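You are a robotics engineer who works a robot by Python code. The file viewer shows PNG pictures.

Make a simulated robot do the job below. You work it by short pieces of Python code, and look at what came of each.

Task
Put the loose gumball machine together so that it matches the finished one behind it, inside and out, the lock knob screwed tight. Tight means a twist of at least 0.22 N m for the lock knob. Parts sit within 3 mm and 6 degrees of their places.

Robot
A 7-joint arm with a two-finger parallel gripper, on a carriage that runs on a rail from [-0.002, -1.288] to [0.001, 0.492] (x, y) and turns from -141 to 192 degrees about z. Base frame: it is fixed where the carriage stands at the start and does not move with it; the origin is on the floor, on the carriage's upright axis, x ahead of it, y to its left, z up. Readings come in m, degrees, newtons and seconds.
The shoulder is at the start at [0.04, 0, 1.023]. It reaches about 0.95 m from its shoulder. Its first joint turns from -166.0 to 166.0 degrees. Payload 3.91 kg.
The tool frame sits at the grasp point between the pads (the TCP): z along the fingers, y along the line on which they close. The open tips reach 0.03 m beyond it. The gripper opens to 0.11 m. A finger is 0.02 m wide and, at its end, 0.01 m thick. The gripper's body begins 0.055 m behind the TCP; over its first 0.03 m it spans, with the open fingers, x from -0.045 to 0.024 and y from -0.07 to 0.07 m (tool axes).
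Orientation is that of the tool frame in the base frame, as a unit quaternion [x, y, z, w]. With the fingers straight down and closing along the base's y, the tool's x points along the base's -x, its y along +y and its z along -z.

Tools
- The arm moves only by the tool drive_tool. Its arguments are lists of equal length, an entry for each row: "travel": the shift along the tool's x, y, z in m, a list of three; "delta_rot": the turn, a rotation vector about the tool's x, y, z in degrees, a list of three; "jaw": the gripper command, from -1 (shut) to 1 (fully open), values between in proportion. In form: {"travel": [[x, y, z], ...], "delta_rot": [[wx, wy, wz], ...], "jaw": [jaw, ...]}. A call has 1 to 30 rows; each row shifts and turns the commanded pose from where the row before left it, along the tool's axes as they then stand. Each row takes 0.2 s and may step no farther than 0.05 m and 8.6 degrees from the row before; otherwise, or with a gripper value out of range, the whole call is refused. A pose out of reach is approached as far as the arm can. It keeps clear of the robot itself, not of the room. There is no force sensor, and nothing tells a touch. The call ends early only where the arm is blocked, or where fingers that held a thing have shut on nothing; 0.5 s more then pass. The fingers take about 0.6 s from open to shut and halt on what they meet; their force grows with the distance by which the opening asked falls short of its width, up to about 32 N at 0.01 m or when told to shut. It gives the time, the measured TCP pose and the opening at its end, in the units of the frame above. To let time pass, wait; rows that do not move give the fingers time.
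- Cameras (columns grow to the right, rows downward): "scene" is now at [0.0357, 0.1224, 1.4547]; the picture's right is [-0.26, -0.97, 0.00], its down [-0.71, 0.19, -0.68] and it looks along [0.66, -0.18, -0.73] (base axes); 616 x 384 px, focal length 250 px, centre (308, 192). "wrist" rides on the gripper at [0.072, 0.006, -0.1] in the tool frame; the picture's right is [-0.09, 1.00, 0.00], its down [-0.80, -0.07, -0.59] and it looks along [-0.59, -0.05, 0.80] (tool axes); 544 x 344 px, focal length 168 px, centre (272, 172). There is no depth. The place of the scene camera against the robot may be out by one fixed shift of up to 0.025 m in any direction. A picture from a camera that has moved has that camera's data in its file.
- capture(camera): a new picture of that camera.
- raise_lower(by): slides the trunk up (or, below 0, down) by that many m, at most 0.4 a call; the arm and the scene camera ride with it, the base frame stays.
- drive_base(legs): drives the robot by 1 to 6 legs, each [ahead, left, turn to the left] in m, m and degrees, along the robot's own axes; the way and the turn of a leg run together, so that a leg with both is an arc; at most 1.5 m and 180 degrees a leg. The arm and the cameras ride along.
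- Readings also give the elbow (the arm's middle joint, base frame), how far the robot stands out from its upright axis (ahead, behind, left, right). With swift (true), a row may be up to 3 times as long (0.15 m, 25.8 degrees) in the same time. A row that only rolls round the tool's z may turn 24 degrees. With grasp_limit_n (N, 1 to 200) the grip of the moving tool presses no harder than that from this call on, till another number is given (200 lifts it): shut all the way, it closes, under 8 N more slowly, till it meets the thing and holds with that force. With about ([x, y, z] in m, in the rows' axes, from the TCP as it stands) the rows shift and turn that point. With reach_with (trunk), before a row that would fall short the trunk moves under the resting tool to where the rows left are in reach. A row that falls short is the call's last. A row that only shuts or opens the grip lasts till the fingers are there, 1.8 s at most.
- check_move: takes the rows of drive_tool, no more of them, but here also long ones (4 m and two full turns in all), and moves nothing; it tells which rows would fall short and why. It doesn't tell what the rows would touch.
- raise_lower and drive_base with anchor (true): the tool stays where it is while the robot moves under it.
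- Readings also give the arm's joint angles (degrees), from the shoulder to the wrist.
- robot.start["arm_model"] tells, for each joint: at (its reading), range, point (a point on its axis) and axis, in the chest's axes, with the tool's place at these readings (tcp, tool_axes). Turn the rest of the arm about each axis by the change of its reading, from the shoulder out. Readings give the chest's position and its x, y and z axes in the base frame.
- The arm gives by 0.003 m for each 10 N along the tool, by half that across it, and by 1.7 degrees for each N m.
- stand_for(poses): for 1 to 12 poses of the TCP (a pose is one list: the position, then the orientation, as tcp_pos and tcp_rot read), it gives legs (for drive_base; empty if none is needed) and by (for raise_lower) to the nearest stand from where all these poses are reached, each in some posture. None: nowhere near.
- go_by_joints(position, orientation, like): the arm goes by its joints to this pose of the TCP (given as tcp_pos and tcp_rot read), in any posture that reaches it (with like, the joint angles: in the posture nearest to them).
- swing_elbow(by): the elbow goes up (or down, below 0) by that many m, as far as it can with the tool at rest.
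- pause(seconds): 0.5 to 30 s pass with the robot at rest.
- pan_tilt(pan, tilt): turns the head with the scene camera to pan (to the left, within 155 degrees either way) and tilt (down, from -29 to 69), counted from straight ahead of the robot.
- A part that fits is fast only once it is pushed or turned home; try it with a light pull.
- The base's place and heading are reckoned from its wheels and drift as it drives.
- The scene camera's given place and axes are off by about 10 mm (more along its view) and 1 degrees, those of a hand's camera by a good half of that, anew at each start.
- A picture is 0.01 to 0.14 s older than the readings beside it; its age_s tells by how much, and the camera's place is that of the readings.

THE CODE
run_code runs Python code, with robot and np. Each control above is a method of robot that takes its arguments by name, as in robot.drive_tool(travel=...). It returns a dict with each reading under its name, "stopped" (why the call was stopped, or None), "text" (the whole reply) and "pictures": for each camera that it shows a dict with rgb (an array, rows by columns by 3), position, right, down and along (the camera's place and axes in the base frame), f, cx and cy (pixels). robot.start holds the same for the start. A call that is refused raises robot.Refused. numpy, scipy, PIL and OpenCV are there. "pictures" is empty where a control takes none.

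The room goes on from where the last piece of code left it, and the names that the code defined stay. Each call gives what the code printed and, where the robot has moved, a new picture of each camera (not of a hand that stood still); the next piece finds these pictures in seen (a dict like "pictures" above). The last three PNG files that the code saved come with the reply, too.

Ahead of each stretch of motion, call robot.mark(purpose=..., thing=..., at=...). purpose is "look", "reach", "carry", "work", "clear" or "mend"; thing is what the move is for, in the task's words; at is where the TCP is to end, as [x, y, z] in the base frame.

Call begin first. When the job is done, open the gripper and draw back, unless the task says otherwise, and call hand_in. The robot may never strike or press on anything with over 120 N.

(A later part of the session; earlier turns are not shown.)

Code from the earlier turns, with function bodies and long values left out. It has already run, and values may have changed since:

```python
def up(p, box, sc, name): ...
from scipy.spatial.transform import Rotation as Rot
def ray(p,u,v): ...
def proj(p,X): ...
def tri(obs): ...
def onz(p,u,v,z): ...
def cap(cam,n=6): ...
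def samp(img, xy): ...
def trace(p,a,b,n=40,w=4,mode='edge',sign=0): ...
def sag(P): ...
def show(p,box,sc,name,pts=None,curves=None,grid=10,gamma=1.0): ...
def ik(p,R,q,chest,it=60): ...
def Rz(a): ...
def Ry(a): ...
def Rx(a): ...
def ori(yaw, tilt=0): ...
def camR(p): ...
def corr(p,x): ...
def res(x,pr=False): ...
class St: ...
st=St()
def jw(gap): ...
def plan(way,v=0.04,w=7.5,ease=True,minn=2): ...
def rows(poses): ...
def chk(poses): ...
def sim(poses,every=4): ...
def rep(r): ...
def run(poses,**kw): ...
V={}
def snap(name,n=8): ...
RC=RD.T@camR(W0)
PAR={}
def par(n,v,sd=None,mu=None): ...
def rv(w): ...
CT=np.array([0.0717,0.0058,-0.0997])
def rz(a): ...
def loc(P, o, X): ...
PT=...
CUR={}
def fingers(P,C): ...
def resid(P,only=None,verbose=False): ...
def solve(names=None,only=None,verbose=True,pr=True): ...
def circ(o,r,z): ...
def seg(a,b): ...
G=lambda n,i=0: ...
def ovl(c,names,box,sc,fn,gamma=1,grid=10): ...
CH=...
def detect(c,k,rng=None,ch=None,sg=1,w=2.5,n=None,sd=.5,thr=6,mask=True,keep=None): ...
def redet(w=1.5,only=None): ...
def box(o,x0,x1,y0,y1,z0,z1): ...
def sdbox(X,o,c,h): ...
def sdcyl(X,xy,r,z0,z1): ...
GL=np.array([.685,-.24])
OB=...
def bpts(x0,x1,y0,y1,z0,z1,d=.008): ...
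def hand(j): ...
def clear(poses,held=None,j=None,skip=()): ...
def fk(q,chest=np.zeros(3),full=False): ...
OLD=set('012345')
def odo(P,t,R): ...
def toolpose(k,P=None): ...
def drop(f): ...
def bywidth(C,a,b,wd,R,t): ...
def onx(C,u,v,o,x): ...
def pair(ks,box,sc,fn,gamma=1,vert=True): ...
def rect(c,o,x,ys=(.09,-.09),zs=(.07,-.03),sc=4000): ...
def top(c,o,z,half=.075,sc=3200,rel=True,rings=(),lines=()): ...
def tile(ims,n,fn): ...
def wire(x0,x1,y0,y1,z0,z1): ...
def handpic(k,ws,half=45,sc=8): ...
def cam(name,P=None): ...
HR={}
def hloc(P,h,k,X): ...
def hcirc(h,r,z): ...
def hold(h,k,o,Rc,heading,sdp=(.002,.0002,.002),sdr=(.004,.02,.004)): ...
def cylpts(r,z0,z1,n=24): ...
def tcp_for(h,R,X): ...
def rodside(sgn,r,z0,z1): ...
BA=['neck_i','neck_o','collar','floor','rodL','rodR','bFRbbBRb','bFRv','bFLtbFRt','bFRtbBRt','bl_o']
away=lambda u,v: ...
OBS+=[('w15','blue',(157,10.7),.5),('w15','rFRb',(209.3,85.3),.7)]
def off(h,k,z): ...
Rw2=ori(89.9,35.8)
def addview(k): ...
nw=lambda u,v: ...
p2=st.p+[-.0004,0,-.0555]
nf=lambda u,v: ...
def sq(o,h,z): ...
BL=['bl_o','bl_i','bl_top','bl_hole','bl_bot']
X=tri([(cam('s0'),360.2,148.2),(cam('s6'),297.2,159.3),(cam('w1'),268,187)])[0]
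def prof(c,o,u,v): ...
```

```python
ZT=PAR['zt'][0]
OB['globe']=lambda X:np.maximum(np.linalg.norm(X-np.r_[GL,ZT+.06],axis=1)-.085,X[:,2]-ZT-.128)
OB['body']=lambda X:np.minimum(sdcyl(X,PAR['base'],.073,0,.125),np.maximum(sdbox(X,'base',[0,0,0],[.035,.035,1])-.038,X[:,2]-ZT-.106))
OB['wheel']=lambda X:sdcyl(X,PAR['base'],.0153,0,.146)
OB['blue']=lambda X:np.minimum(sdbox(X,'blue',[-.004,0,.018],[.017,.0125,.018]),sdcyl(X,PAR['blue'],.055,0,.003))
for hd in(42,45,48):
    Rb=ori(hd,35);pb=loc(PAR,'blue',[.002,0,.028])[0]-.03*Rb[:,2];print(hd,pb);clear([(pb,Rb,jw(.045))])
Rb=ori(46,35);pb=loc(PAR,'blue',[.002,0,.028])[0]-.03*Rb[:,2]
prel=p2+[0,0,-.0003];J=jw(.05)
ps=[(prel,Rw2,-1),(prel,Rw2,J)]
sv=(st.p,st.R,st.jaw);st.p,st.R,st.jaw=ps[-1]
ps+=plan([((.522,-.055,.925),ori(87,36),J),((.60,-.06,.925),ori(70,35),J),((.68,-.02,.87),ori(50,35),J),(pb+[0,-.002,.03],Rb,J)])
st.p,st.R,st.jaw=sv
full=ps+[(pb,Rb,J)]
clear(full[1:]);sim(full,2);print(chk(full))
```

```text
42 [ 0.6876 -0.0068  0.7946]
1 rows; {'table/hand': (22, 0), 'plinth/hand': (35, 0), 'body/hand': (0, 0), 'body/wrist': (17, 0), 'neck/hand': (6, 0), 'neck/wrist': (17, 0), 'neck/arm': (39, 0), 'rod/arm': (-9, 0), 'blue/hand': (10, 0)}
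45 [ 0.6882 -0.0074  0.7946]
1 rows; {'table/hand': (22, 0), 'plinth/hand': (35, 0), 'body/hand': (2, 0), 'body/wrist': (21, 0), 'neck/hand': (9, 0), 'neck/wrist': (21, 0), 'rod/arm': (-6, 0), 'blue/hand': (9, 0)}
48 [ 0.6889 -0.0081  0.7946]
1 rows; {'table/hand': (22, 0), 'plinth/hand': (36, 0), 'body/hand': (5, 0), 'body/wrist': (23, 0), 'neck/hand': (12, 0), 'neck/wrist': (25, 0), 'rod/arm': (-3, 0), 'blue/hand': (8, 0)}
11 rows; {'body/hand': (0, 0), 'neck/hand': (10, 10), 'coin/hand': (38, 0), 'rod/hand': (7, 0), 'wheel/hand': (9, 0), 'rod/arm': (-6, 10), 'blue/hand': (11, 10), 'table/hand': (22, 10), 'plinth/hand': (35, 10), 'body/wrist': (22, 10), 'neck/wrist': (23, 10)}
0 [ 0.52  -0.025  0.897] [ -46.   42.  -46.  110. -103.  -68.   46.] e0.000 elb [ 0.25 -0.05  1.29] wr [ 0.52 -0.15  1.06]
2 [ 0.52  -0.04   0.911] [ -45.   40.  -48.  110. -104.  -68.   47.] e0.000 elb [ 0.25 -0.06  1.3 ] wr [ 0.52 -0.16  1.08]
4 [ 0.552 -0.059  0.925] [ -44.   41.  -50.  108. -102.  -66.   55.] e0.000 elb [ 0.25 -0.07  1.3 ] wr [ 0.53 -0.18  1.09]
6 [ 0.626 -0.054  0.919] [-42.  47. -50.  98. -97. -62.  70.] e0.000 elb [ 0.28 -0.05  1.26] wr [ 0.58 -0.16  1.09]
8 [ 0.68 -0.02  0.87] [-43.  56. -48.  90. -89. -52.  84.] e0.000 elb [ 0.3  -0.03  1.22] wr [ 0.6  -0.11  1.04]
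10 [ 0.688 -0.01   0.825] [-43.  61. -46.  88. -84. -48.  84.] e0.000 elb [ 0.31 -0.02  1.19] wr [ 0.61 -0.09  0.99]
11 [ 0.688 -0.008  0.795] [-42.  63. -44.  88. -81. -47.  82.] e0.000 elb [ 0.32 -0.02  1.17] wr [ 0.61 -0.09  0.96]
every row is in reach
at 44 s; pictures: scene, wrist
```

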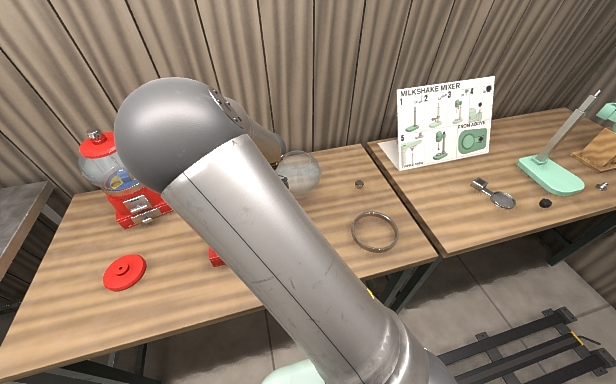

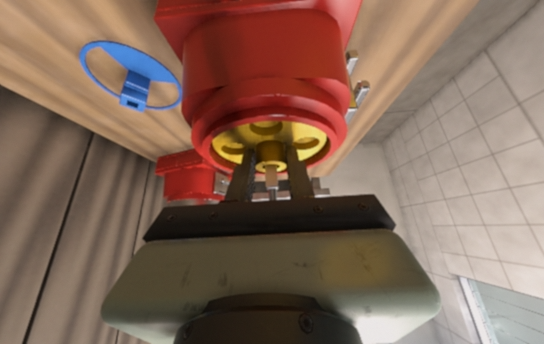

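```python
a=np.linspace(0,2*np.pi,80);rr=[(np.sign(np.cos(t))*.035+.038*np.cos(t),np.sign(np.sin(t))*.035+.038*np.sin(t)) for t in a]
tile([top(c,'base',.106,half=.1,sc=2400,lines=[rr]) for c in('w1','w17','w16','w3','s9','w2')],3,'a.png')
for tl in(32,33.5,35):
  for hd in(41,44,47):
    Rb=ori(hd,tl);pb=loc(PAR,'blue',[.000,0,.0285])[0]-.03*Rb[:,2];H=hand(jw(.045));d=np.minimum(OB['body'](H@Rb.T+pb),OB['neck'](H@Rb.T+pb))
    cm=H[:,0]>.04
    print(tl,hd,'cam',round(d[cm].min()*1000,1),H[cm][d[cm].argmin()],'body',round(d[~cm].min()*1000,1),H[~cm][d[~cm].argmin()],'rod',round(85*np.sin(np.radians(tl))-45*np.cos(np.radians(tl))-3.7,1))
```

```text
32 41 cam 1.2 [ 0.0882  0.0193 -0.1033] body 3.6 [ 0.024   0.055  -0.1028] rod 3.2
32 44 cam 8.6 [ 0.0826  0.0188 -0.0958] body 4.5 [ 0.024   0.055  -0.1028] rod 3.2
32 47 cam 15.8 [ 0.0826  0.0188 -0.0958] body 6.3 [ 0.024   0.055  -0.1028] rod 3.2
33.5 41 cam 1.4 [ 0.0826  0.0188 -0.0958] body 1.0 [ 0.024   0.055  -0.1028] rod 5.7
33.5 44 cam 8.6 [ 0.0826  0.0188 -0.0958] body 1.8 [ 0.024   0.055  -0.1028] rod 5.7
33.5 47 cam 15.9 [ 0.0826  0.0188 -0.0958] body 4.1 [ 0.024   0.055  -0.1028] rod 5.7
35 41 cam 1.4 [ 0.0826  0.0188 -0.0958] body -1.5 [ 0.024   0.055  -0.1028] rod 8.2
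35 44 cam 8.7 [ 0.0826  0.0188 -0.0958] body 0.0 [ 0.024   0.055  -0.1028] rod 8.2
35 47 cam 16.1 [ 0.0826  0.0188 -0.0958] body 2.8 [ 0.024   0.055  -0.1028] rod 8.2
at 44 s; pictures: a.png
```

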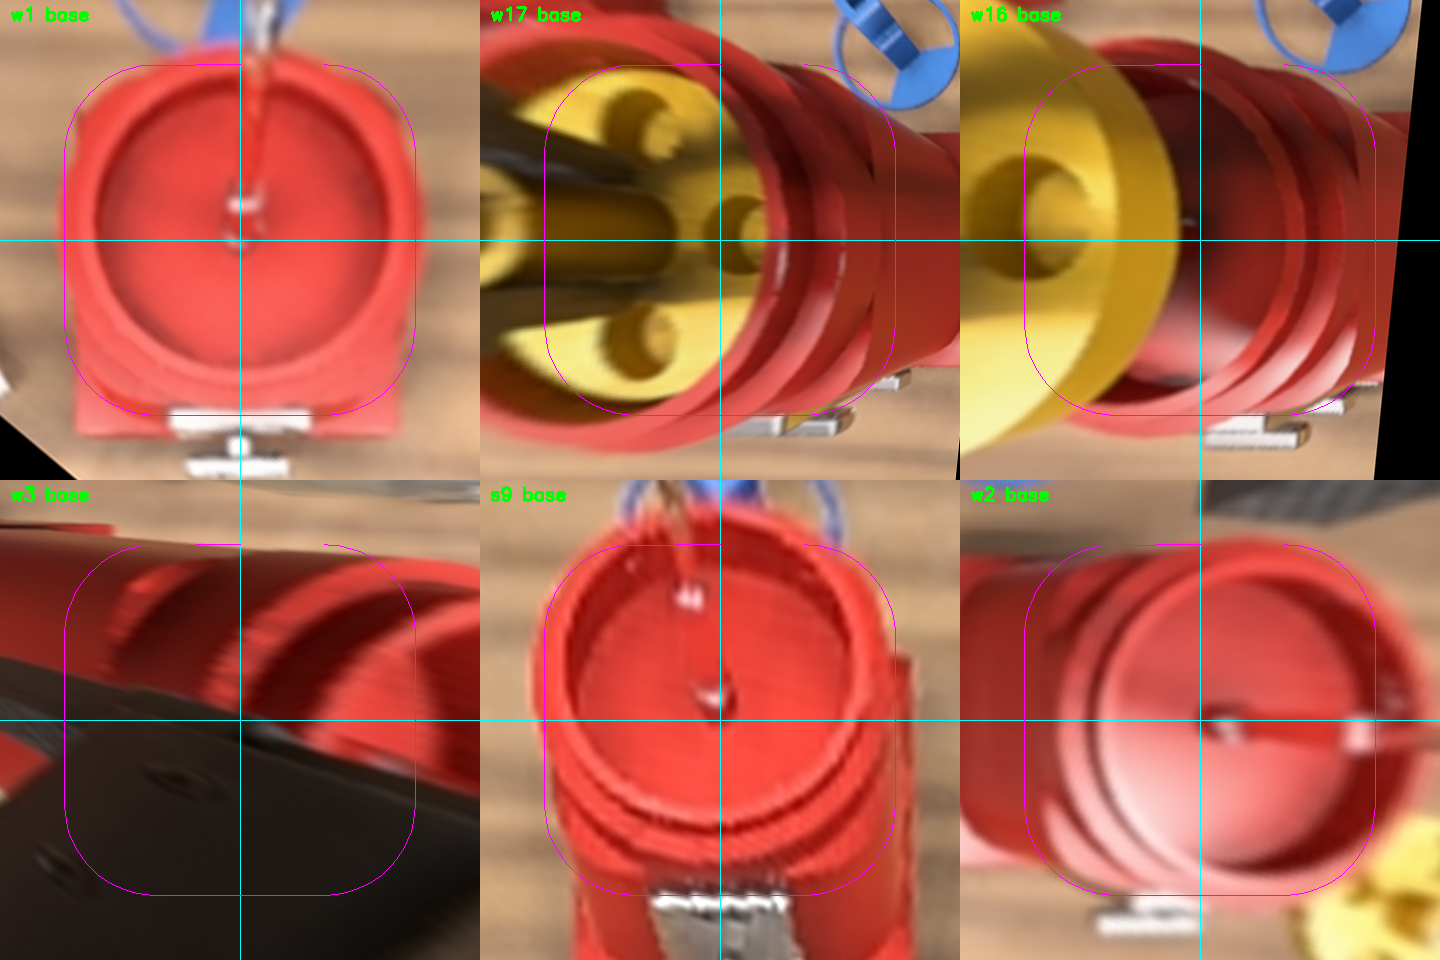

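```python
OB['body']=lambda X:np.minimum(sdcyl(X,PAR['base'],.073,0,.125),np.maximum(sdbox(X,'base',[0,0,0],[.034,.034,1])-.033,X[:,2]-ZT-.106))
C=cam('w17');t,R=toolpose('17')
for uv in[(441,300),(100,308),(398,232),(145,243),(428,330)]:
    O,d=ray(C,*uv);O=R.T@(O-t);d=R.T@d;print(uv,O+d*(.021-O[0])/d[0])
Rb=ori(42.5,33.5);pb=loc(PAR,'blue',[.001,-.003,.0285])[0]-.03*Rb[:,2];print(pb)
ch=np.array(st.last['chest position'])
pret=np.array([.53,-.075,.945]);Rret=ori(85,36)
qa=np.array(st.last['joint angles'])
for f in np.linspace(0,1,5):qa,_=ik(st.p+(pret-st.p)*f,ori(90-5*f,36),qa,ch)
def clearq(qs,j):
    best={}
    for i,q in enumerate(qs):
        p,R,Pj,_=fk(q,ch,True)
        for nm,X,rad in[('hand',hand(j)@R.T+p,0),('wrist',np.array([[0,0,z] for z in np.linspace(-.22,-.16,4)])@R.T+p,.055),('arm',np.linspace(Pj[3],Pj[5],12),.06)]:
            for k,f in OB.items():
                d=f(X).min()-rad
                if d<best.get((k,nm),(.06,))[0]:best[(k,nm)]=(d,i)
    print({a+'/'+b:(round(d*1000),i) for (a,b),(d,i) in best.items()})
pab=np.array([.675,-.04,.93]);Rab=ori(50,30)
for q0 in([-5,45,15,92,-20,20,0],[5,48,28,92,0,20,-30],[15,50,40,92,20,20,-60]):
    qb,e=ik(pab,Rab,q0,ch);print(np.round(qa),np.round(qb),e)
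    qs=np.linspace(qa,qb,11);print(np.array([fk(q,ch)[0] for q in qs[::2]]).T);clearq(qs,J)
    q=qb;qq=[]
    for f in np.linspace(0,1,6):q,_=ik(pab+(pb-pab)*f,ori(50-7.5*f,30+3.5*f),q,ch);qq.append(q)
    print(np.round(qq[::2]+[qq[-1]]));clearq(qq[-1:],J)
```

```text
(441, 300) [ 0.021   0.0529 -0.1017]
(100, 308) [ 0.021  -0.0532 -0.1011]
(398, 232) [ 0.021   0.0541 -0.0791]
(145, 243) [ 0.021  -0.0526 -0.0781]
(428, 330) [ 0.021   0.0447 -0.1081]
[ 0.6894 -0.0094  0.7955]
[ -44.   37.  -51.  110. -107.  -70.   51.] [ 15.  46.  40.  88. -17.  31. -27.] 1.0877859679381294e-07
[[ 0.53    0.6209  0.6878  0.7188  0.7111  0.675 ]
 [-0.075  -0.0497 -0.0499 -0.0637 -0.065  -0.04  ]
 [ 0.945   0.919   0.9062  0.8956  0.8942  0.93  ]]
{'body/hand': (18, 2), 'neck/hand': (19, 1), 'rod/hand': (32, 1), 'wheel/hand': (28, 1)}
[[ 15.  46.  40.  88. -17.  31. -27.]
 [ 11.  50.  36.  89. -19.  22. -23.]
 [  6.  54.  30.  88. -20.  15. -19.]
 [  4.  57.  28.  87. -20.  11. -18.]]
{'table/hand': (23, 0), 'plinth/hand': (39, 0), 'body/hand': (4, 0), 'neck/hand': (10, 0), 'wheel/hand': (58, 0), 'blue/hand': (9, 0), 'body/wrist': (23, 0), 'neck/wrist': (23, 0), 'rod/wrist': (55, 0), 'wheel/wrist': (57, 0), 'body/arm': (48, 0), 'neck/arm': (45, 0), 'rod/arm': (47, 0)}
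[ -44.   37.  -51.  110. -107.  -70.   51.] [  9.  43.  31.  88.  -4.  30. -37.] 4.032443772220571e-07
[[ 0.53    0.6291  0.7003  0.7297  0.7164  0.675 ]
 [-0.075  -0.0518 -0.0605 -0.0816 -0.0804 -0.04  ]
 [ 0.945   0.9332  0.9299  0.918   0.906   0.93  ]]
{'body/hand': (34, 1), 'neck/hand': (26, 1), 'rod/hand': (36, 0), 'wheel/hand': (35, 1)}
[[  9.  43.  31.  88.  -4.  30. -37.]
 [  6.  48.  28.  89.  -4.  22. -35.]
 [  3.  53.  25.  88.  -4.  14. -32.]
 [  1.  56.  23.  87.  -4.  11. -31.]]
{'table/hand': (23, 0), 'plinth/hand': (39, 0), 'body/hand': (4, 0), 'neck/hand': (10, 0), 'wheel/hand': (58, 0), 'blue/hand': (9, 0), 'body/wrist': (23, 0), 'neck/wrist': (23, 0), 'rod/wrist': (55, 0), 'wheel/wrist': (57, 0), 'body/arm': (48, 0), 'neck/arm': (45, 0), 'rod/arm': (46, 0)}
[ -44.   37.  -51.  110. -107.  -70.   51.] [  2.  41.  20.  88.  11.  30. -48.] 3.0389327173361255e-07
[[ 0.53    0.6378  0.7123  0.7386  0.7194  0.675 ]
 [-0.075  -0.0547 -0.0732 -0.1018 -0.0967 -0.04  ]
 [ 0.945   0.9474  0.9532  0.9392  0.9165  0.93  ]]
{'body/hand': (40, 1), 'neck/hand': (32, 1), 'rod/hand': (36, 0), 'wheel/hand': (43, 1)}
[[  2.  41.  20.  88.  11.  30. -48.]
 [  1.  46.  19.  89.  12.  22. -47.]
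 [ -1.  52.  19.  88.  13.  14. -47.]
 [ -2.  55.  19.  87.  13.  11. -46.]]
{'table/hand': (23, 0), 'plinth/hand': (39, 0), 'body/hand': (4, 0), 'neck/hand': (10, 0), 'wheel/hand': (58, 0), 'blue/hand': (9, 0), 'body/wrist': (23, 0), 'neck/wrist': (23, 0), 'rod/wrist': (55, 0), 'wheel/wrist': (57, 0), 'body/arm': (48, 0), 'neck/arm': (45, 0), 'rod/arm': (44, 0)}
at 44 s; pictures: none, as the robot has not moved
```

```python
J=jw(.048)
ps=[(prel,Rw2,-1),(prel,Rw2,J)]
sv=(st.p,st.R,st.jaw);st.p,st.R,st.jaw=ps[-1]
ps+=plan([((.5205,-.048,.918),ori(89,36),J),(pret,Rret,J)],v=.03)
st.p,st.R,st.jaw=sv
robot.mark(purpose='clear',thing='yellow dispensing wheel',at=pret.tolist())
r=run(ps)
snap('19');addview('19')
pab=np.array([.685,-.03,.905]);Rab=ori(47,32)
qb,e=ik(pab,Rab,[4,44,23,88,6,28,-44],ch);qa=np.array(r['joint angles']);qs=np.linspace(qa,qb,11);print(np.array([fk(q,ch)[0] for q in qs[::2]]).T);clearq(qs,J)
def gbj(p,R,like):
    r=robot.go_by_joints(position=np.array(p).tolist(),orientation=Rot.from_matrix(R).as_quat().tolist(),like=np.array(like).tolist())
    st.p,st.R=np.array(p,float),R.copy();rep(r);return r
tile([top('w19','base',.1242,rings=[.035,.056])],1,'a.png')
```

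```text
t 45.4 stop None cmd [ 0.53  -0.075  0.945] err mm [-1.3 -0.7 -2.3] deg [ 0.03  0.04 -0.1 ] gap 0.0483
   q [-43.7, 37.5, -51.5, 109.7, -107.1, -70.5, 50.3] chest [0.0003, -0.2303, 1.023] fk err [ 0.1  0.  -2. ]
[[ 0.5297  0.6315  0.7047  0.7352  0.723   0.685 ]
 [-0.075  -0.0497 -0.0594 -0.0817 -0.0785 -0.03  ]
 [ 0.9432  0.9366  0.9346  0.9176  0.8945  0.905 ]]
{'body/hand': (35, 1), 'neck/hand': (27, 1), 'rod/hand': (36, 0), 'wheel/hand': (37, 1)}
at 45 s; pictures: scene, wrist, a.png
```

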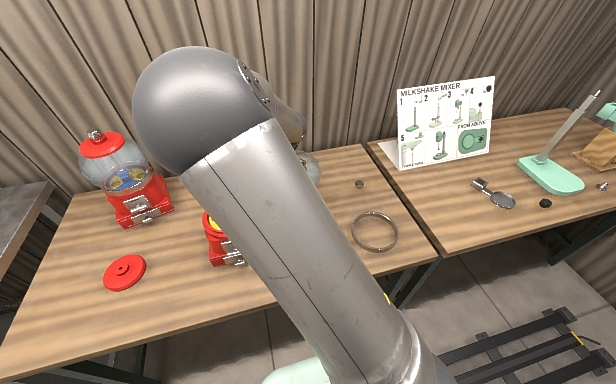

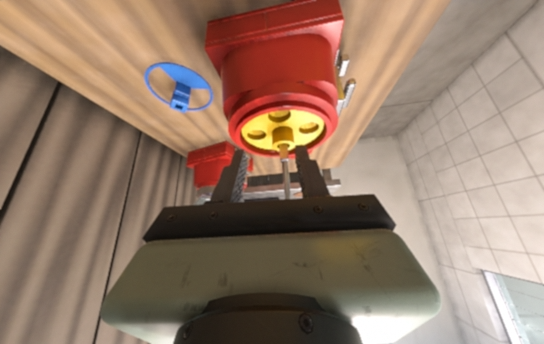

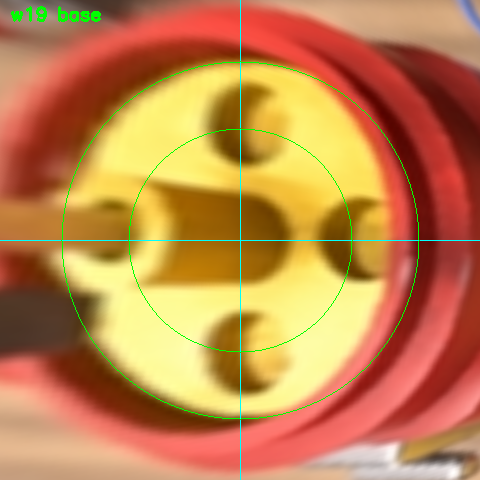

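```python
robot.mark(purpose='reach',thing='blue cover plate',at=pb.tolist())
r=gbj(pab,Rab,qb)
snap('20');addview('20')
ovl('w20',BL+BA,(180,0,500,200),5,'a.png')
```

```text
t 48.5 stop None cmd [ 0.685 -0.03   0.905] err mm [-0.9  0.  -0.2] deg [-0.04  0.06  0.11] gap 0.0483
   q [3.4, 44.1, 23.2, 87.8, 6.5, 24.3, -42.5] chest [0.0001, -0.2304, 1.0226] fk err [-0.3  0.2  0.3]
at 48 s; pictures: scene, wrist, a.png
```

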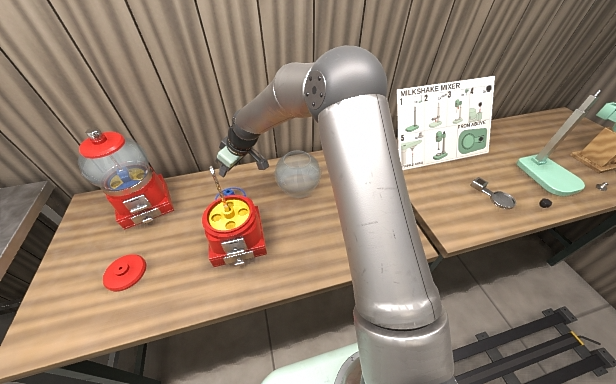

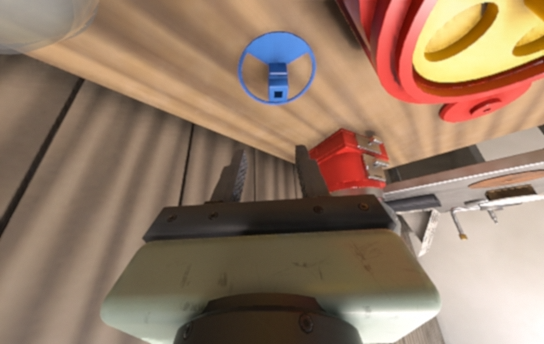

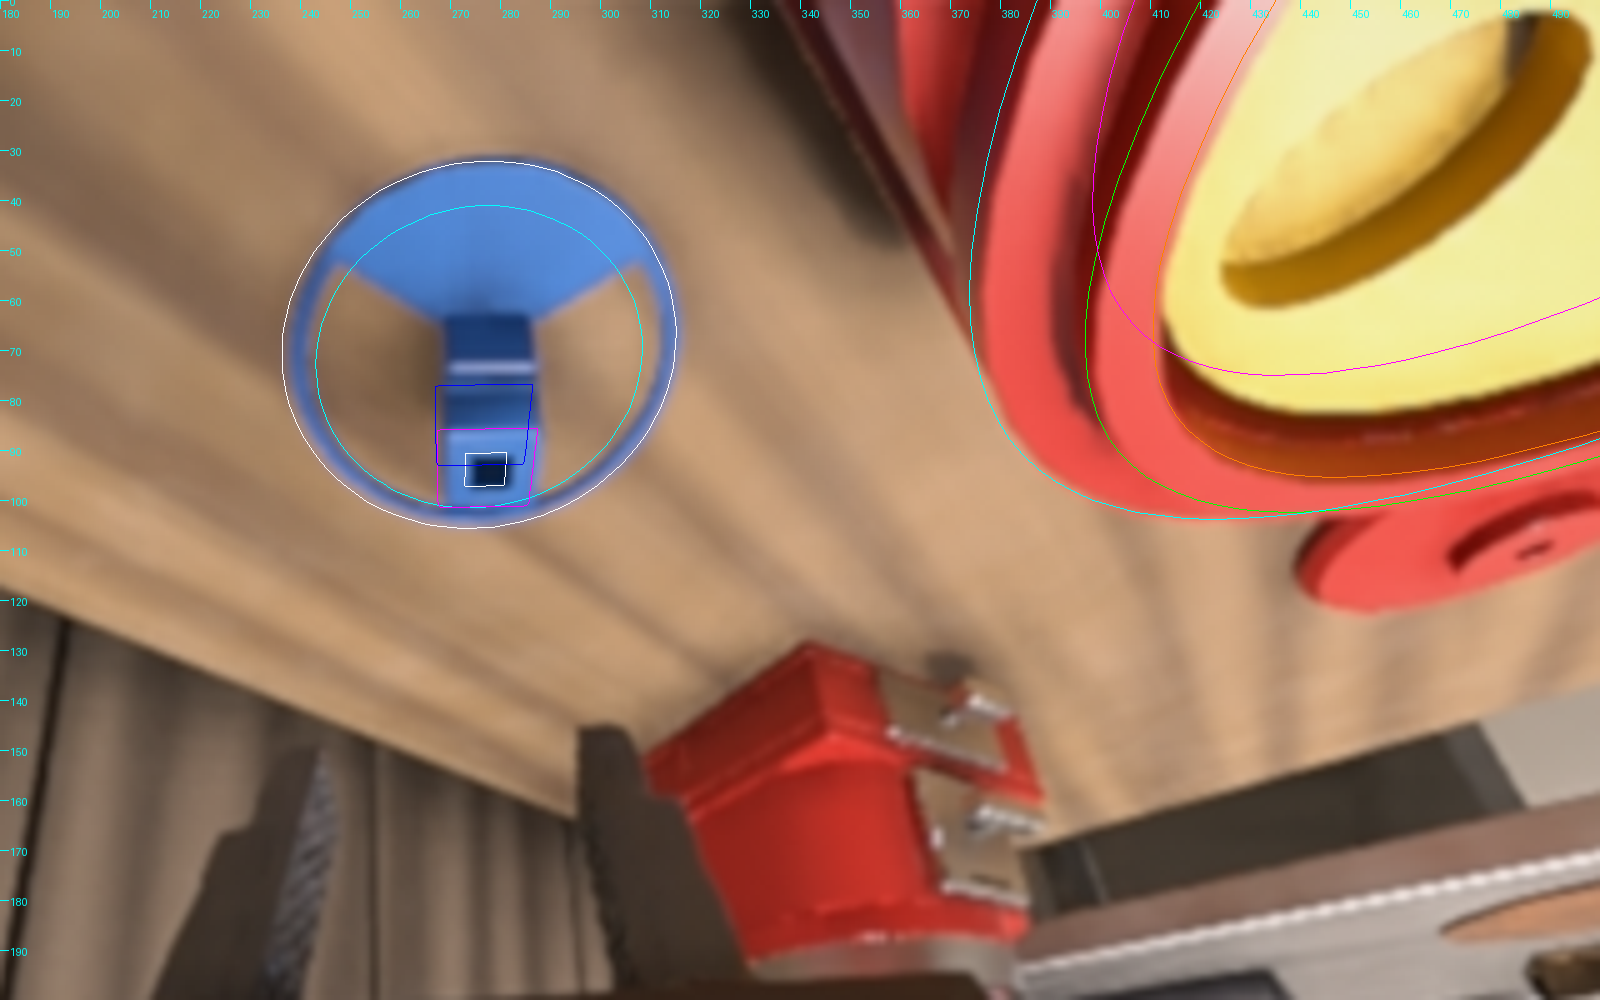

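```python
par('sec',[-.0200,.0125,-.0335,.0372],[.01]*4)
for nm,g in(('secL',1),('secR',-1)):CUR[nm]=seg(lambda P,g=g:loc(P,'blue',[P['sec'][0],g*.0125,P['bls'][1]]),lambda P,g=g:loc(P,'blue',[P['sec'][2],g*.0372,P['bls'][1]]))
PAR['d20'][:2]=[.001,-.001]
for c in('w20','w19'):
    detect(c,'bl_hole',[(-30,30),(60,120),(150,210),(240,300)],'B',-1,w=2,n=12)
    hc=proj(cam(c),PT['blue'](PAR))[0];detect(c,'bl_o',None,'B',1,w=2,keep=lambda u,v,hc=hc:(np.hypot(u-hc[0],v-hc[1])>15))
for c in('w20','w19','w17','w16'):
    for nm in('secL','secR'):detect(c,nm,(.15,.85),'R',0,w=3)
detect('w20','neck_i',(15,100),'R',-1,w=3);detect('w20','collar2',(12,45),'red',1,w=3);detect('w20','collar',(-25,5),'R',1,w=3);detect('w20','neck_o',(-25,15),'R',1,w=3)
detect('w19','neck_i',(200,340),'red',-1);detect('w19','collar2',[(-10,35),(140,190)],'red',1);detect('w19','bFRbbBRb',None,'red',0);detect('w19','tfront',w=3,keep=lambda u,v:v<140)
OBS+=[('w20','lid',(487,109.8),.7),('w20','rFRb',(341.6,127.6),.7)]
solve(verbose=False,pr=False);redet(1.5,lambda c,k:c in('w19','w20') or k[:3]=='sec')
solve(verbose=False,pr=['XW','zt','base','blue','bls','blh','sec','neck','od','d15','d16','d17','d19','d20','fing'])
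resid(PAR,lambda c,k:c=='w20',True);print(np.degrees(PAR['blue'][2]),toolpose('20')[0]-st.p)
```

```text
XW [ 0.0021  0.0019 -0.0235  0.0172 -0.0017  0.0007  0.    ] +- [0.0003 0.0007 0.0006 0.0007 0.0011 0.0007 0.0011]
zt [0.7418] +- [0.0009]
base [ 0.5201 -0.0093 -0.004 ] +- [0.0003 0.0003 0.0019]
blue [0.6987 0.0038 0.729 ] +- [0.0004 0.0004 0.0039]
bls [0.0551 0.0031 0.0365] +- [0.0001 0.0003 0.0003]
fing [-0.0026 -0.064   0.0006] +- [0.0012 0.0333 0.0003]
neck [0.0574 0.0635 0.1334] +- [0.0001 0.0001 0.0002]
od [ 0.0004 -0.0003 -0.0003] +- [0.0003 0.0006 0.0009]
d15 [ 0.0008  0.0011  0.0004  0.0005 -0.0003 -0.0002] +- [0.0004 0.0004 0.0004 0.0011 0.0008 0.0009]
d16 [ 0.0009 -0.0007  0.0003 -0.0005  0.0006 -0.0006] +- [0.0003 0.0003 0.0003 0.001  0.0007 0.0009]
d17 [-0.      0.0001  0.0001  0.0007  0.0008  0.0009] +- [0.0003 0.0003 0.0002 0.001  0.0006 0.001 ]
blh [0.0129 0.0053 0.02  ] +- [0.0001 0.0001 0.05  ]
d19 [-0.0005  0.0002  0.0005 -0.0015  0.0011 -0.0015] +- [0.0003 0.0004 0.0003 0.001  0.0007 0.0009]
d20 [ 0.0005 -0.0012 -0.0003  0.0003 -0.0003 -0.0002] +- [0.0004 0.0004 0.0003 0.001  0.0009 0.001 ]
sec [-0.0185  0.0125 -0.0345  0.0372] +- [0.0004 0.01   0.0004 0.01  ]
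w20 lid [-0.5  2.4]
w20 bl_hole 12 m0.05 s0.10 | w20 bl_o 30 m0.00 s0.21 | w20 secL 5 m-0.10 s0.04 | w20 secR 5 m0.17 s0.06 | w20 neck_i 30 m-0.09 s0.25 | w20 collar2 14 m0.22 s0.09 | w20 collar 12 m0.23 s0.49 | w20 neck_o 15 m-0.13 s0.20 | 41.7708425566817 [-0.0011 -0.0009 -0.0001]
at 48 s; pictures: none, as the robot has not moved
```

```python
ZT=PAR['zt'][0]
BODY=np.vstack([bpts(-.024,.024,-.061,.061,-.075,-.055),bpts(-.045,-.024,-.017,.017,-.095,-.055,.005),bpts(-.022,.022,-.053,.053,-.106,-.075),bpts(-.012,.012,-.012,.012,-.032,-.004)@RC.T+CT,bpts(.03,.085,0,.012,-.14,-.12)])
Rb=ori(42.2,33.5);pb=loc(PAR,'blue',[.001,-.0015,.0287])[0]-.03*Rb[:,2]+[.0007,.0007,.0003]
ps=plan([(pb+[.001,-.002,.03],ori(43,33.5),J),(pb,Rb,jw(.042))],v=.025)
clear(ps);print(chk(ps))
ps+=[(pb,Rb,-1)]
r=run(ps,grasp_limit_n=25)
snap('21');addview('21')
ovl('w21',BL+['secL','secR'],(195,90,345,205),9,'a.png')
```

```text
6 rows; {'body/hand': (7, 5), 'neck/hand': (13, 5), 'blue/hand': (7, 5), 'table/hand': (23, 5), 'body/wrist': (22, 5), 'neck/wrist': (22, 5), 'plinth/hand': (40, 5)}
every row is in reach
t 51.0 stop None cmd [ 0.6888 -0.007   0.7958] err mm [-0.4  0.8  1. ] deg [ 0.03 -0.02  0.05] gap 0.025
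   q [-0.8, 55.1, 20.7, 87.6, 6.4, 10.4, -39.8] chest [0.0002, -0.2304, 1.0227] fk err [0.1 0.1 0.1]
at 51 s; pictures: scene, wrist, a.png
```

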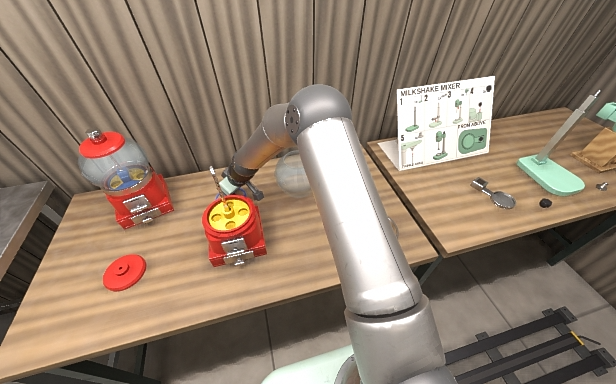

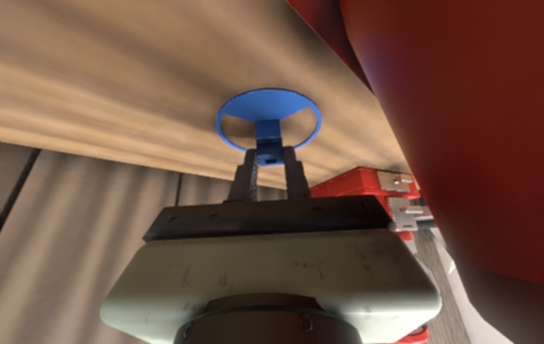

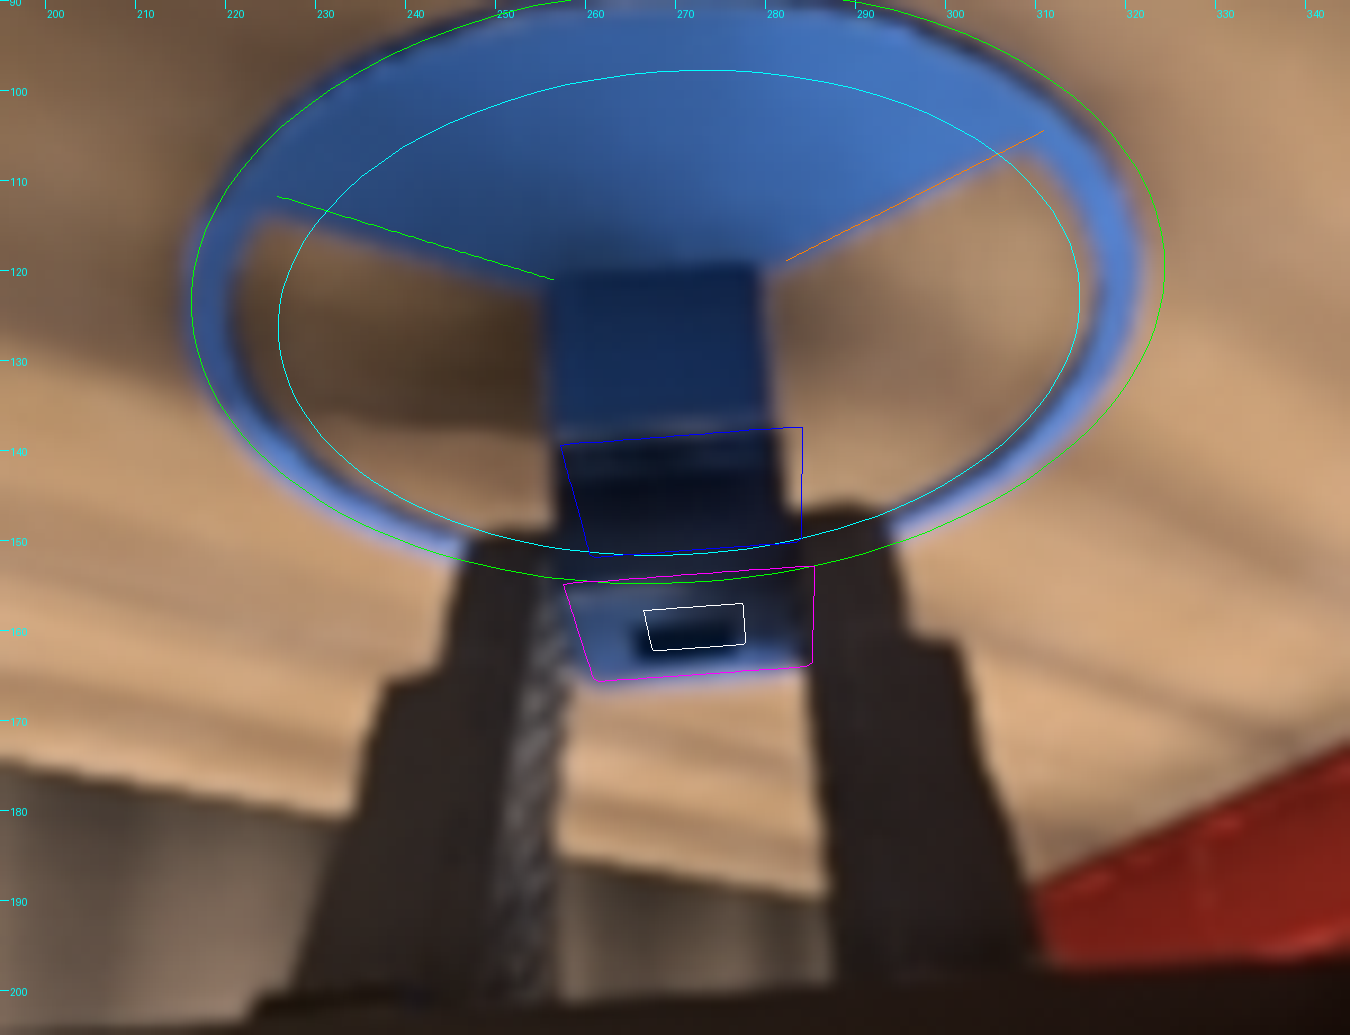

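```python
hold('hb','21','blue',Rb,42.2,sdr=(.004,.02,.01))
CUR.update(hb_o=hcirc('hb',G('bls',0),G('bls',1)),hb_hole=sq('hb',G('blh',1),G('bls',2)),hb_top=sq('hb',G('blh',0),G('bls',2)))
def hseg(h,a,b):
    def f(P,t,C):
        A=np.array(a(P));B=np.array(b(P));return hloc(P,h,C['key'],A+t[:,None]*(B-A))
    f.closed=False;return f
for nm,g in(('hb_L',1),('hb_R',-1)):CUR[nm]=hseg('hb',lambda P,g=g:[P['sec'][0],g*.0125,P['bls'][1]],lambda P,g=g:[P['sec'][2],g*.0372,P['bls'][1]])
def det_hb(c,w=2.5):
    detect(c,'hb_o',None,'B',1,w=w,mask=False,keep=lambda u,v:(v<135)|(abs(u-270)>28),thr=4);detect(c,'hb_hole',[(-30,30),(60,120),(150,210),(240,300)],'B',-1,w=2,n=12,mask=False,thr=4)
    for nm in('hb_L','hb_R'):detect(c,nm,(.15,.85),'R',0,w=w)
det_hb('w21');solve(['hb'],only=lambda c,k:c=='w21',pr=['hb'])
BX,BY=PAR['base'][:2];Rb2=ori(-.2,33.5)
ptop=tcp_for('hb',Rb2,[BX,BY,ZT+.297-.012]);pseat=tcp_for('hb',Rb2,[BX,BY,ZT+.1255]);print(ptop,pseat)
ps=plan([(pb+[.001,-.004,.06],ori(43,33.5),-1),((.665,-.025,1.06),ori(30,33.5),-1),((.57,-.015,1.112),ori(10,33.5),-1),(ptop+[.003,0,.021],ori(1,33.5),-1),(ptop,Rb2,-1)])
aa=np.radians(np.linspace(132,228,12))
hp=np.vstack([cylpts(.055,0,.003,60)]+[np.stack([r_*np.cos(aa),r_*np.sin(aa),0*aa],1) for r_ in(.02,.03,.04,.05)])
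clear(ps,(hp+PAR['hb'][:3])@HR['hb'].T,jw(.025),skip=['blue']);sim(ps+[(pseat,Rb2,-1)],3);print(chk(ps+[(pseat,Rb2,-1)]))
```

```text
held at [ 0.0144  0.0014 -0.0541]
w21 hb_o 30 m0.15 s0.41 | w21 hb_hole 12 m-0.38 s0.58 | w21 hb_L 7 m-0.06 s0.08 | w21 hb_R 7 m0.01 s0.10 | 
hb [ 0.0151 -0.0002 -0.0534  0.0001 -0.0021 -0.0026] +- [0.0004 0.0001 0.0003 0.0028 0.0057 0.005 ]
[ 0.505  -0.0091  1.0802] [ 0.505  -0.0091  0.9207]
13 rows; {'table/hand': (39, 0), 'table/held': (17, 0), 'body/hand': (10, 0), 'body/wrist': (36, 0), 'neck/hand': (18, 0), 'neck/wrist': (35, 0), 'rod/held': (15, 11), 'rod/hand': (14, 12)}
0 [ 0.689 -0.008  0.812] [ -1.  53.  20.  88.   7.  12. -39.] e0.000 elb [ 0.37 -0.21  1.22] wr [ 0.61 -0.08  0.98]
3 [ 0.687 -0.017  0.931] [ -3.  40.  17.  89.   8.  22. -33.] e0.000 elb [ 0.31 -0.21  1.29] wr [ 0.6  -0.09  1.1 ]
6 [ 0.669 -0.025  1.049] [ -9.  28.   9.  88.   7.  32. -20.] e0.000 elb [ 0.25 -0.19  1.34] wr [ 0.57 -0.08  1.22]
9 [ 0.575 -0.016  1.112] [-30.  13.  -7. 100. -10.  35.  20.] e0.000 elb [ 0.15 -0.17  1.39] wr [ 0.46 -0.04  1.28]
12 [ 0.505 -0.009  1.08 ] [-42.   7. -10. 112. -28.  35.  52.] e0.000 elb [ 0.11 -0.18  1.4 ] wr [ 0.39 -0.01  1.25]
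13 [ 0.505 -0.009  0.921] [-52.  23. -23. 123. -51.  11.  81.] e0.000 elb [ 0.16 -0.1   1.36] wr [ 0.39 -0.01  1.09]
every row is in reach
at 51 s; pictures: scene, wrist
```

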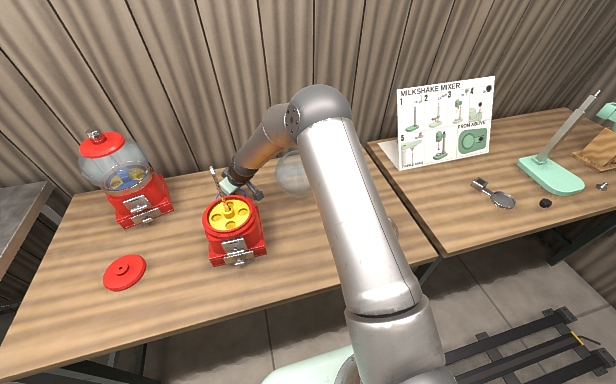

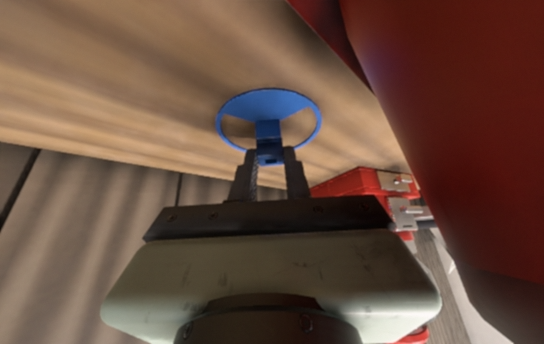

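```python
robot.mark(purpose='carry',thing='blue cover plate',at=pseat.tolist())
r=run(ps)
snap('22');addview('22')
HB=['hb_o','hb_hole','hb_top','hb_L','hb_R']
ovl('w22',BA+HB,(185,0,355,185),7,'a.png')
```

```text
t 54.0 stop None cmd [ 0.505  -0.0091  1.0802] err mm [1.9 0.4 0.4] deg [0.18 0.15 0.01] gap 0.025
   q [-40.1, 7.2, -8.4, 112.3, -28.6, 34.8, 52.1] chest [0.0001, -0.2303, 1.0227] fk err [ 0.5  1.2 -0.2]
at 54 s; pictures: scene, wrist, a.png
```

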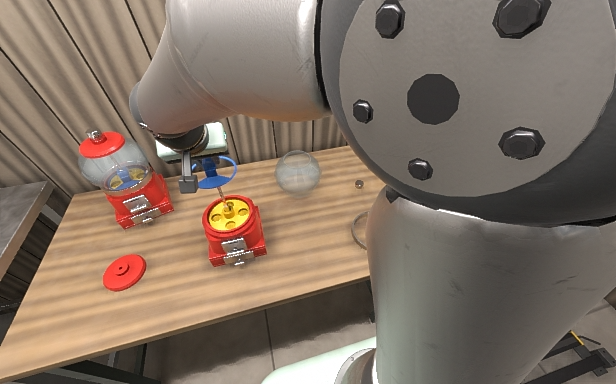

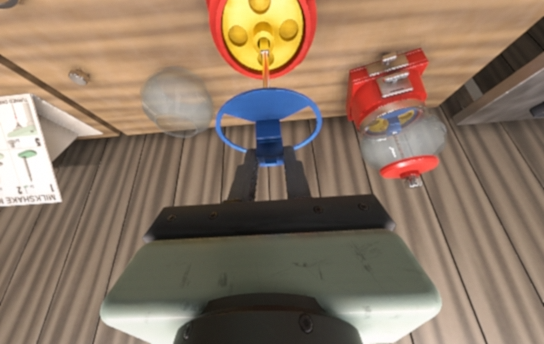

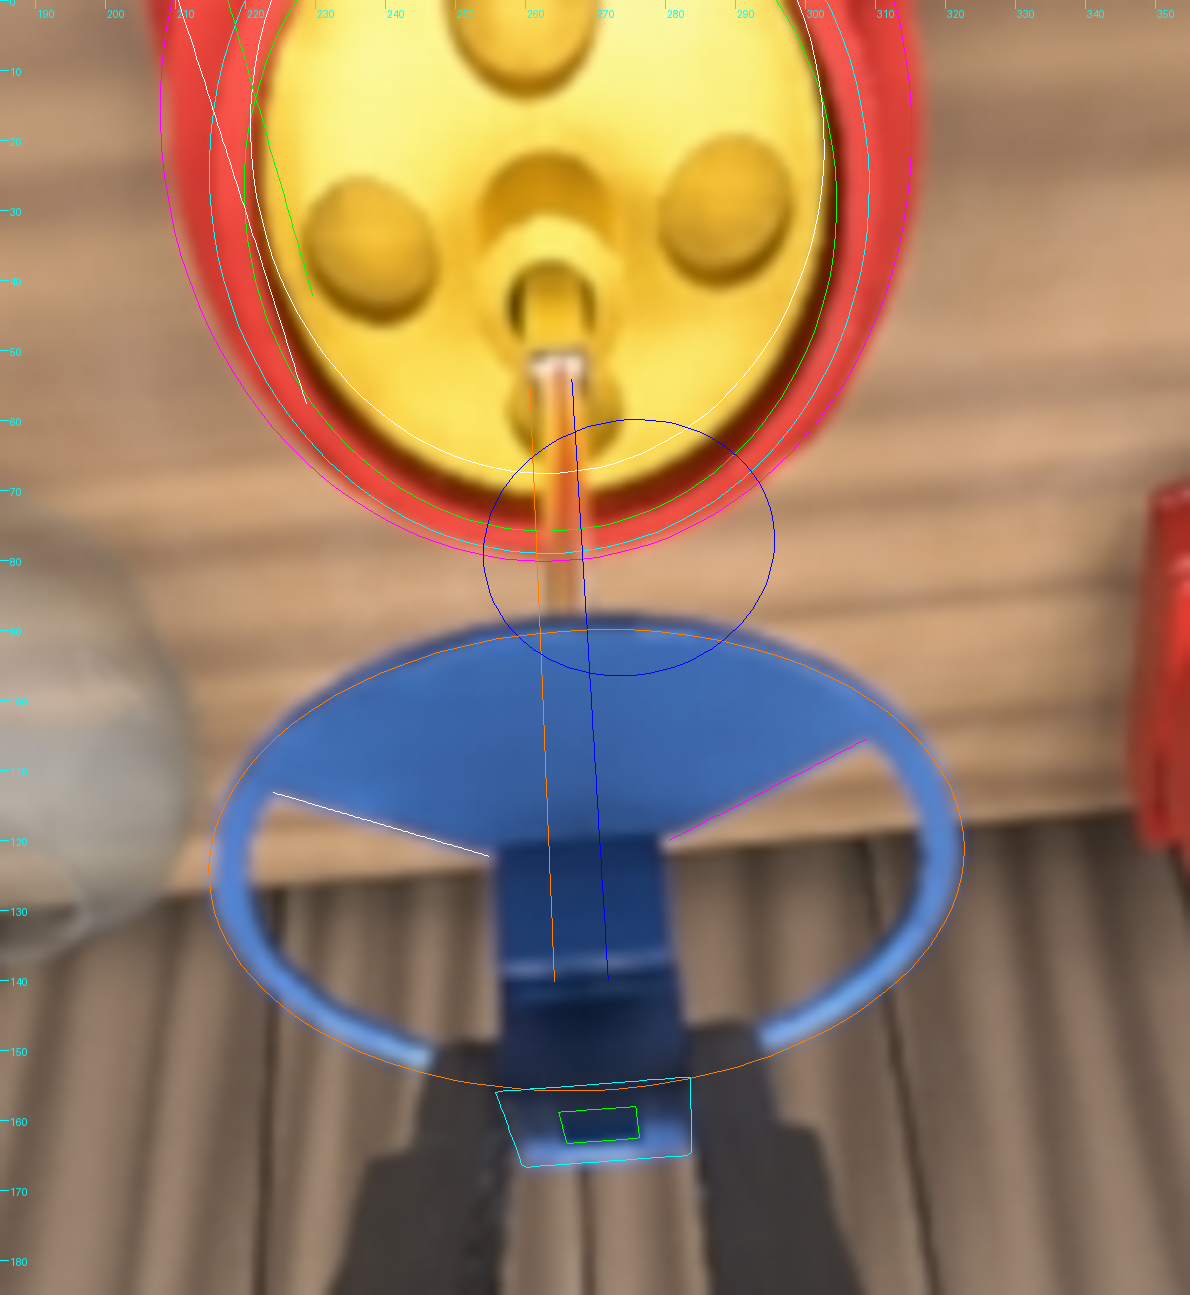

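```python
par('toff',[0,0,0],[.001,.001,.001])
def toolpose(k,P=None):
    P=P or PAR;d=P['d'+k];R=rv(d[3:])@V[k]['Rt'];t=V[k]['pt']+d[:3]+R@P['toff']
    return odo(P,t,R) if k in OLD else (t,R)
OBS[:]=[o for o in OBS if o[:2]!=('w20','lid')]
away=lambda u,v:abs(u-265)>7
PAR['d22'][1]=-.001
detect('w22','neck_i',(-100,100),'R',-1,keep=away,w=2);detect('w22','collar2',[(-105,-60),(-25,25),(60,105)],'red',keep=away);det_hb('w22',1.5);drop(lambda c,k:k=='hb_hole')
detect('s22','hb_o',[(100,330)],'B',1,w=1.5);detect('s22','neck_o',(140,250),'R',1,w=1.2);detect('s22','collar2',(40,130),'red',1,w=1.5)
solve(verbose=False,pr=['XW','XS','toff','zt','base','hb','hw','neck','od','d15','d16','d17','d19','d20','d22','fing'])
resid(PAR,lambda c,k:c[1:]=='22',True);print();e=off('hb','22',.02)
ovl('s22',BA+HB,(175,140,270,240),10,'a.png')
```

```text
XW [ 0.0021  0.0017 -0.0238  0.0173 -0.0008  0.0003 -0.0001] +- [0.0002 0.0007 0.0008 0.0007 0.0011 0.0007 0.0011]
XS [-0.005   0.0156  0.0386  0.0004  0.0029  0.0109 -0.0011] +- [0.0012 0.0012 0.0016 0.0013 0.0016 0.0009 0.0018]
zt [0.7424] +- [0.0011]
base [ 0.5202 -0.0093 -0.0032] +- [0.0003 0.0003 0.002 ]
fing [-0.0024 -0.0614  0.0007] +- [0.0011 0.0332 0.0003]
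neck [0.0574 0.0635 0.1334] +- [0.0001 0.0001 0.0002]
od [ 0.0004 -0.0001 -0.0008] +- [0.0003 0.0006 0.0009]
hw [ 0.0154 -0.     -0.0421 -0.0037 -0.0035 -0.    ] +- [0.0007 0.0001 0.0008 0.0023 0.0038 0.004 ]
d15 [ 0.0006  0.0011  0.0003  0.0003 -0.0001 -0.0004] +- [0.0004 0.0004 0.0004 0.0011 0.0008 0.0009]
d16 [ 0.0006 -0.0007  0.0002 -0.0005  0.0007 -0.0006] +- [0.0003 0.0003 0.0003 0.001  0.0007 0.0009]
d17 [-0.0003  0.0001  0.      0.0007  0.0009  0.0009] +- [0.0003 0.0003 0.0002 0.001  0.0006 0.001 ]
d19 [-0.0007  0.0002  0.0004 -0.0015  0.0012 -0.0014] +- [0.0003 0.0004 0.0003 0.001  0.0007 0.0009]
d20 [ 0.0002 -0.0008 -0.0002  0.0002 -0.0003  0.0003] +- [0.0004 0.0004 0.0003 0.001  0.0009 0.0011]
hb [ 0.0153 -0.     -0.0543 -0.0024 -0.0009 -0.0037] +- [0.0007 0.0001 0.0009 0.0025 0.0041 0.0042]
d22 [ 0.0008 -0.0011  0.0003 -0.0007 -0.0001 -0.    ] +- [0.0005 0.0004 0.0005 0.0011 0.0011 0.0012]
toff [-0.0008 -0.0006 -0.0003] +- [0.0006 0.0003 0.0009]
w22 neck_i 29 m-0.00 s0.10 | w22 collar2 27 m0.04 s0.13 | w22 hb_o 30 m0.06 s0.30 | w22 hb_L 7 m-0.12 s0.07 | w22 hb_R 7 m0.06 s0.12 | s22 hb_o 18 m0.18 s0.35 | s22 neck_o 15 m0.12 s0.11 | s22 collar2 10 m0.04 s0.38 | 
part-rod mm [  2.    0.1 303.6] axis deg [ 0.03 -0.06] tool-cmd [ 2.  -0.2  0.2]
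at 54 s; pictures: a.png
```

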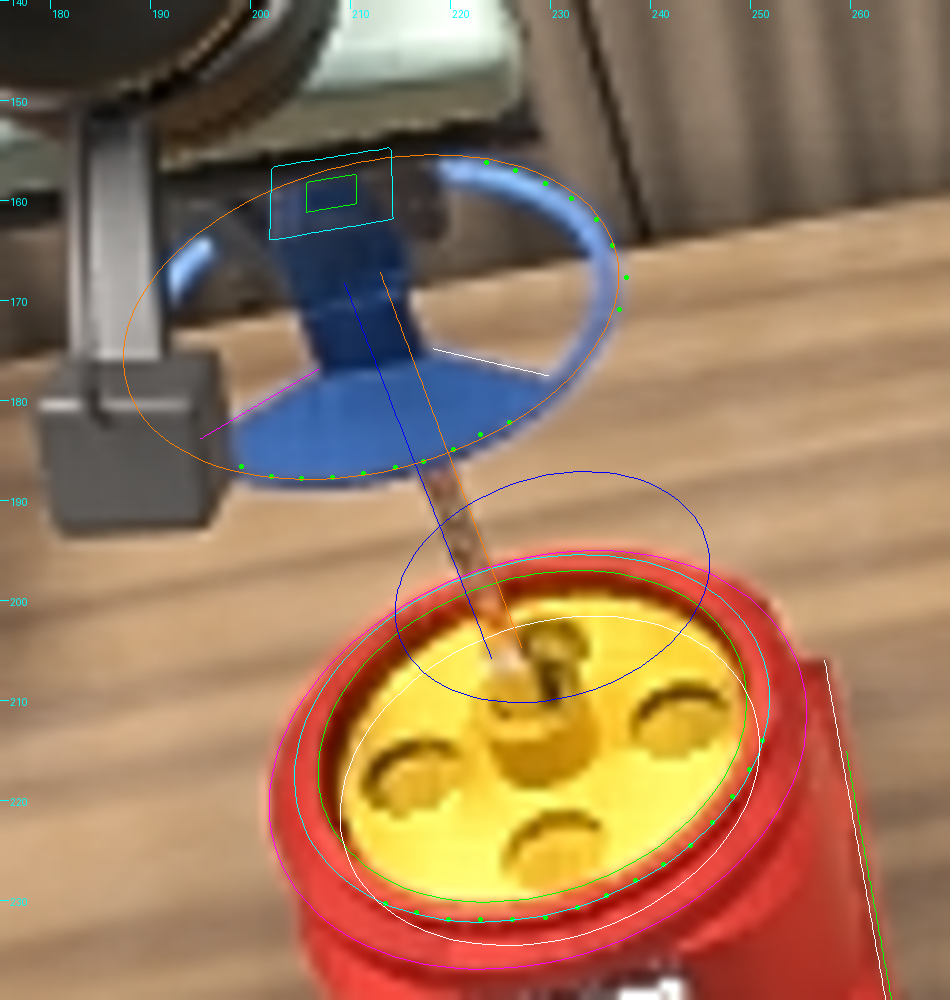

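```python
ZT=PAR['zt'][0]
p0=st.p.copy()
ps=[(p0+[-.0017,0,-.002],Rb2,-1)]+[(p0+[-.0017,0,-z],Rb2,-1) for z in(.006,.011,.017,.024,.029)]
r=run(ps)
snap('23');addview('23')
ovl('w23',BA+HB,(185,0,355,185),7,'a.png')
```

```text
t 55.6 stop None cmd [ 0.5033 -0.0091  1.0512] err mm [0.2 0.4 0.2] deg [0.29 0.14 0.05] gap 0.025
   q [-40.5, 8.9, -9.0, 115.3, -31.5, 30.6, 56.0] chest [0.0001, -0.2304, 1.0227] fk err [ 0.6 -0.3 -0.5]
at 56 s; pictures: scene, wrist, a.png
```

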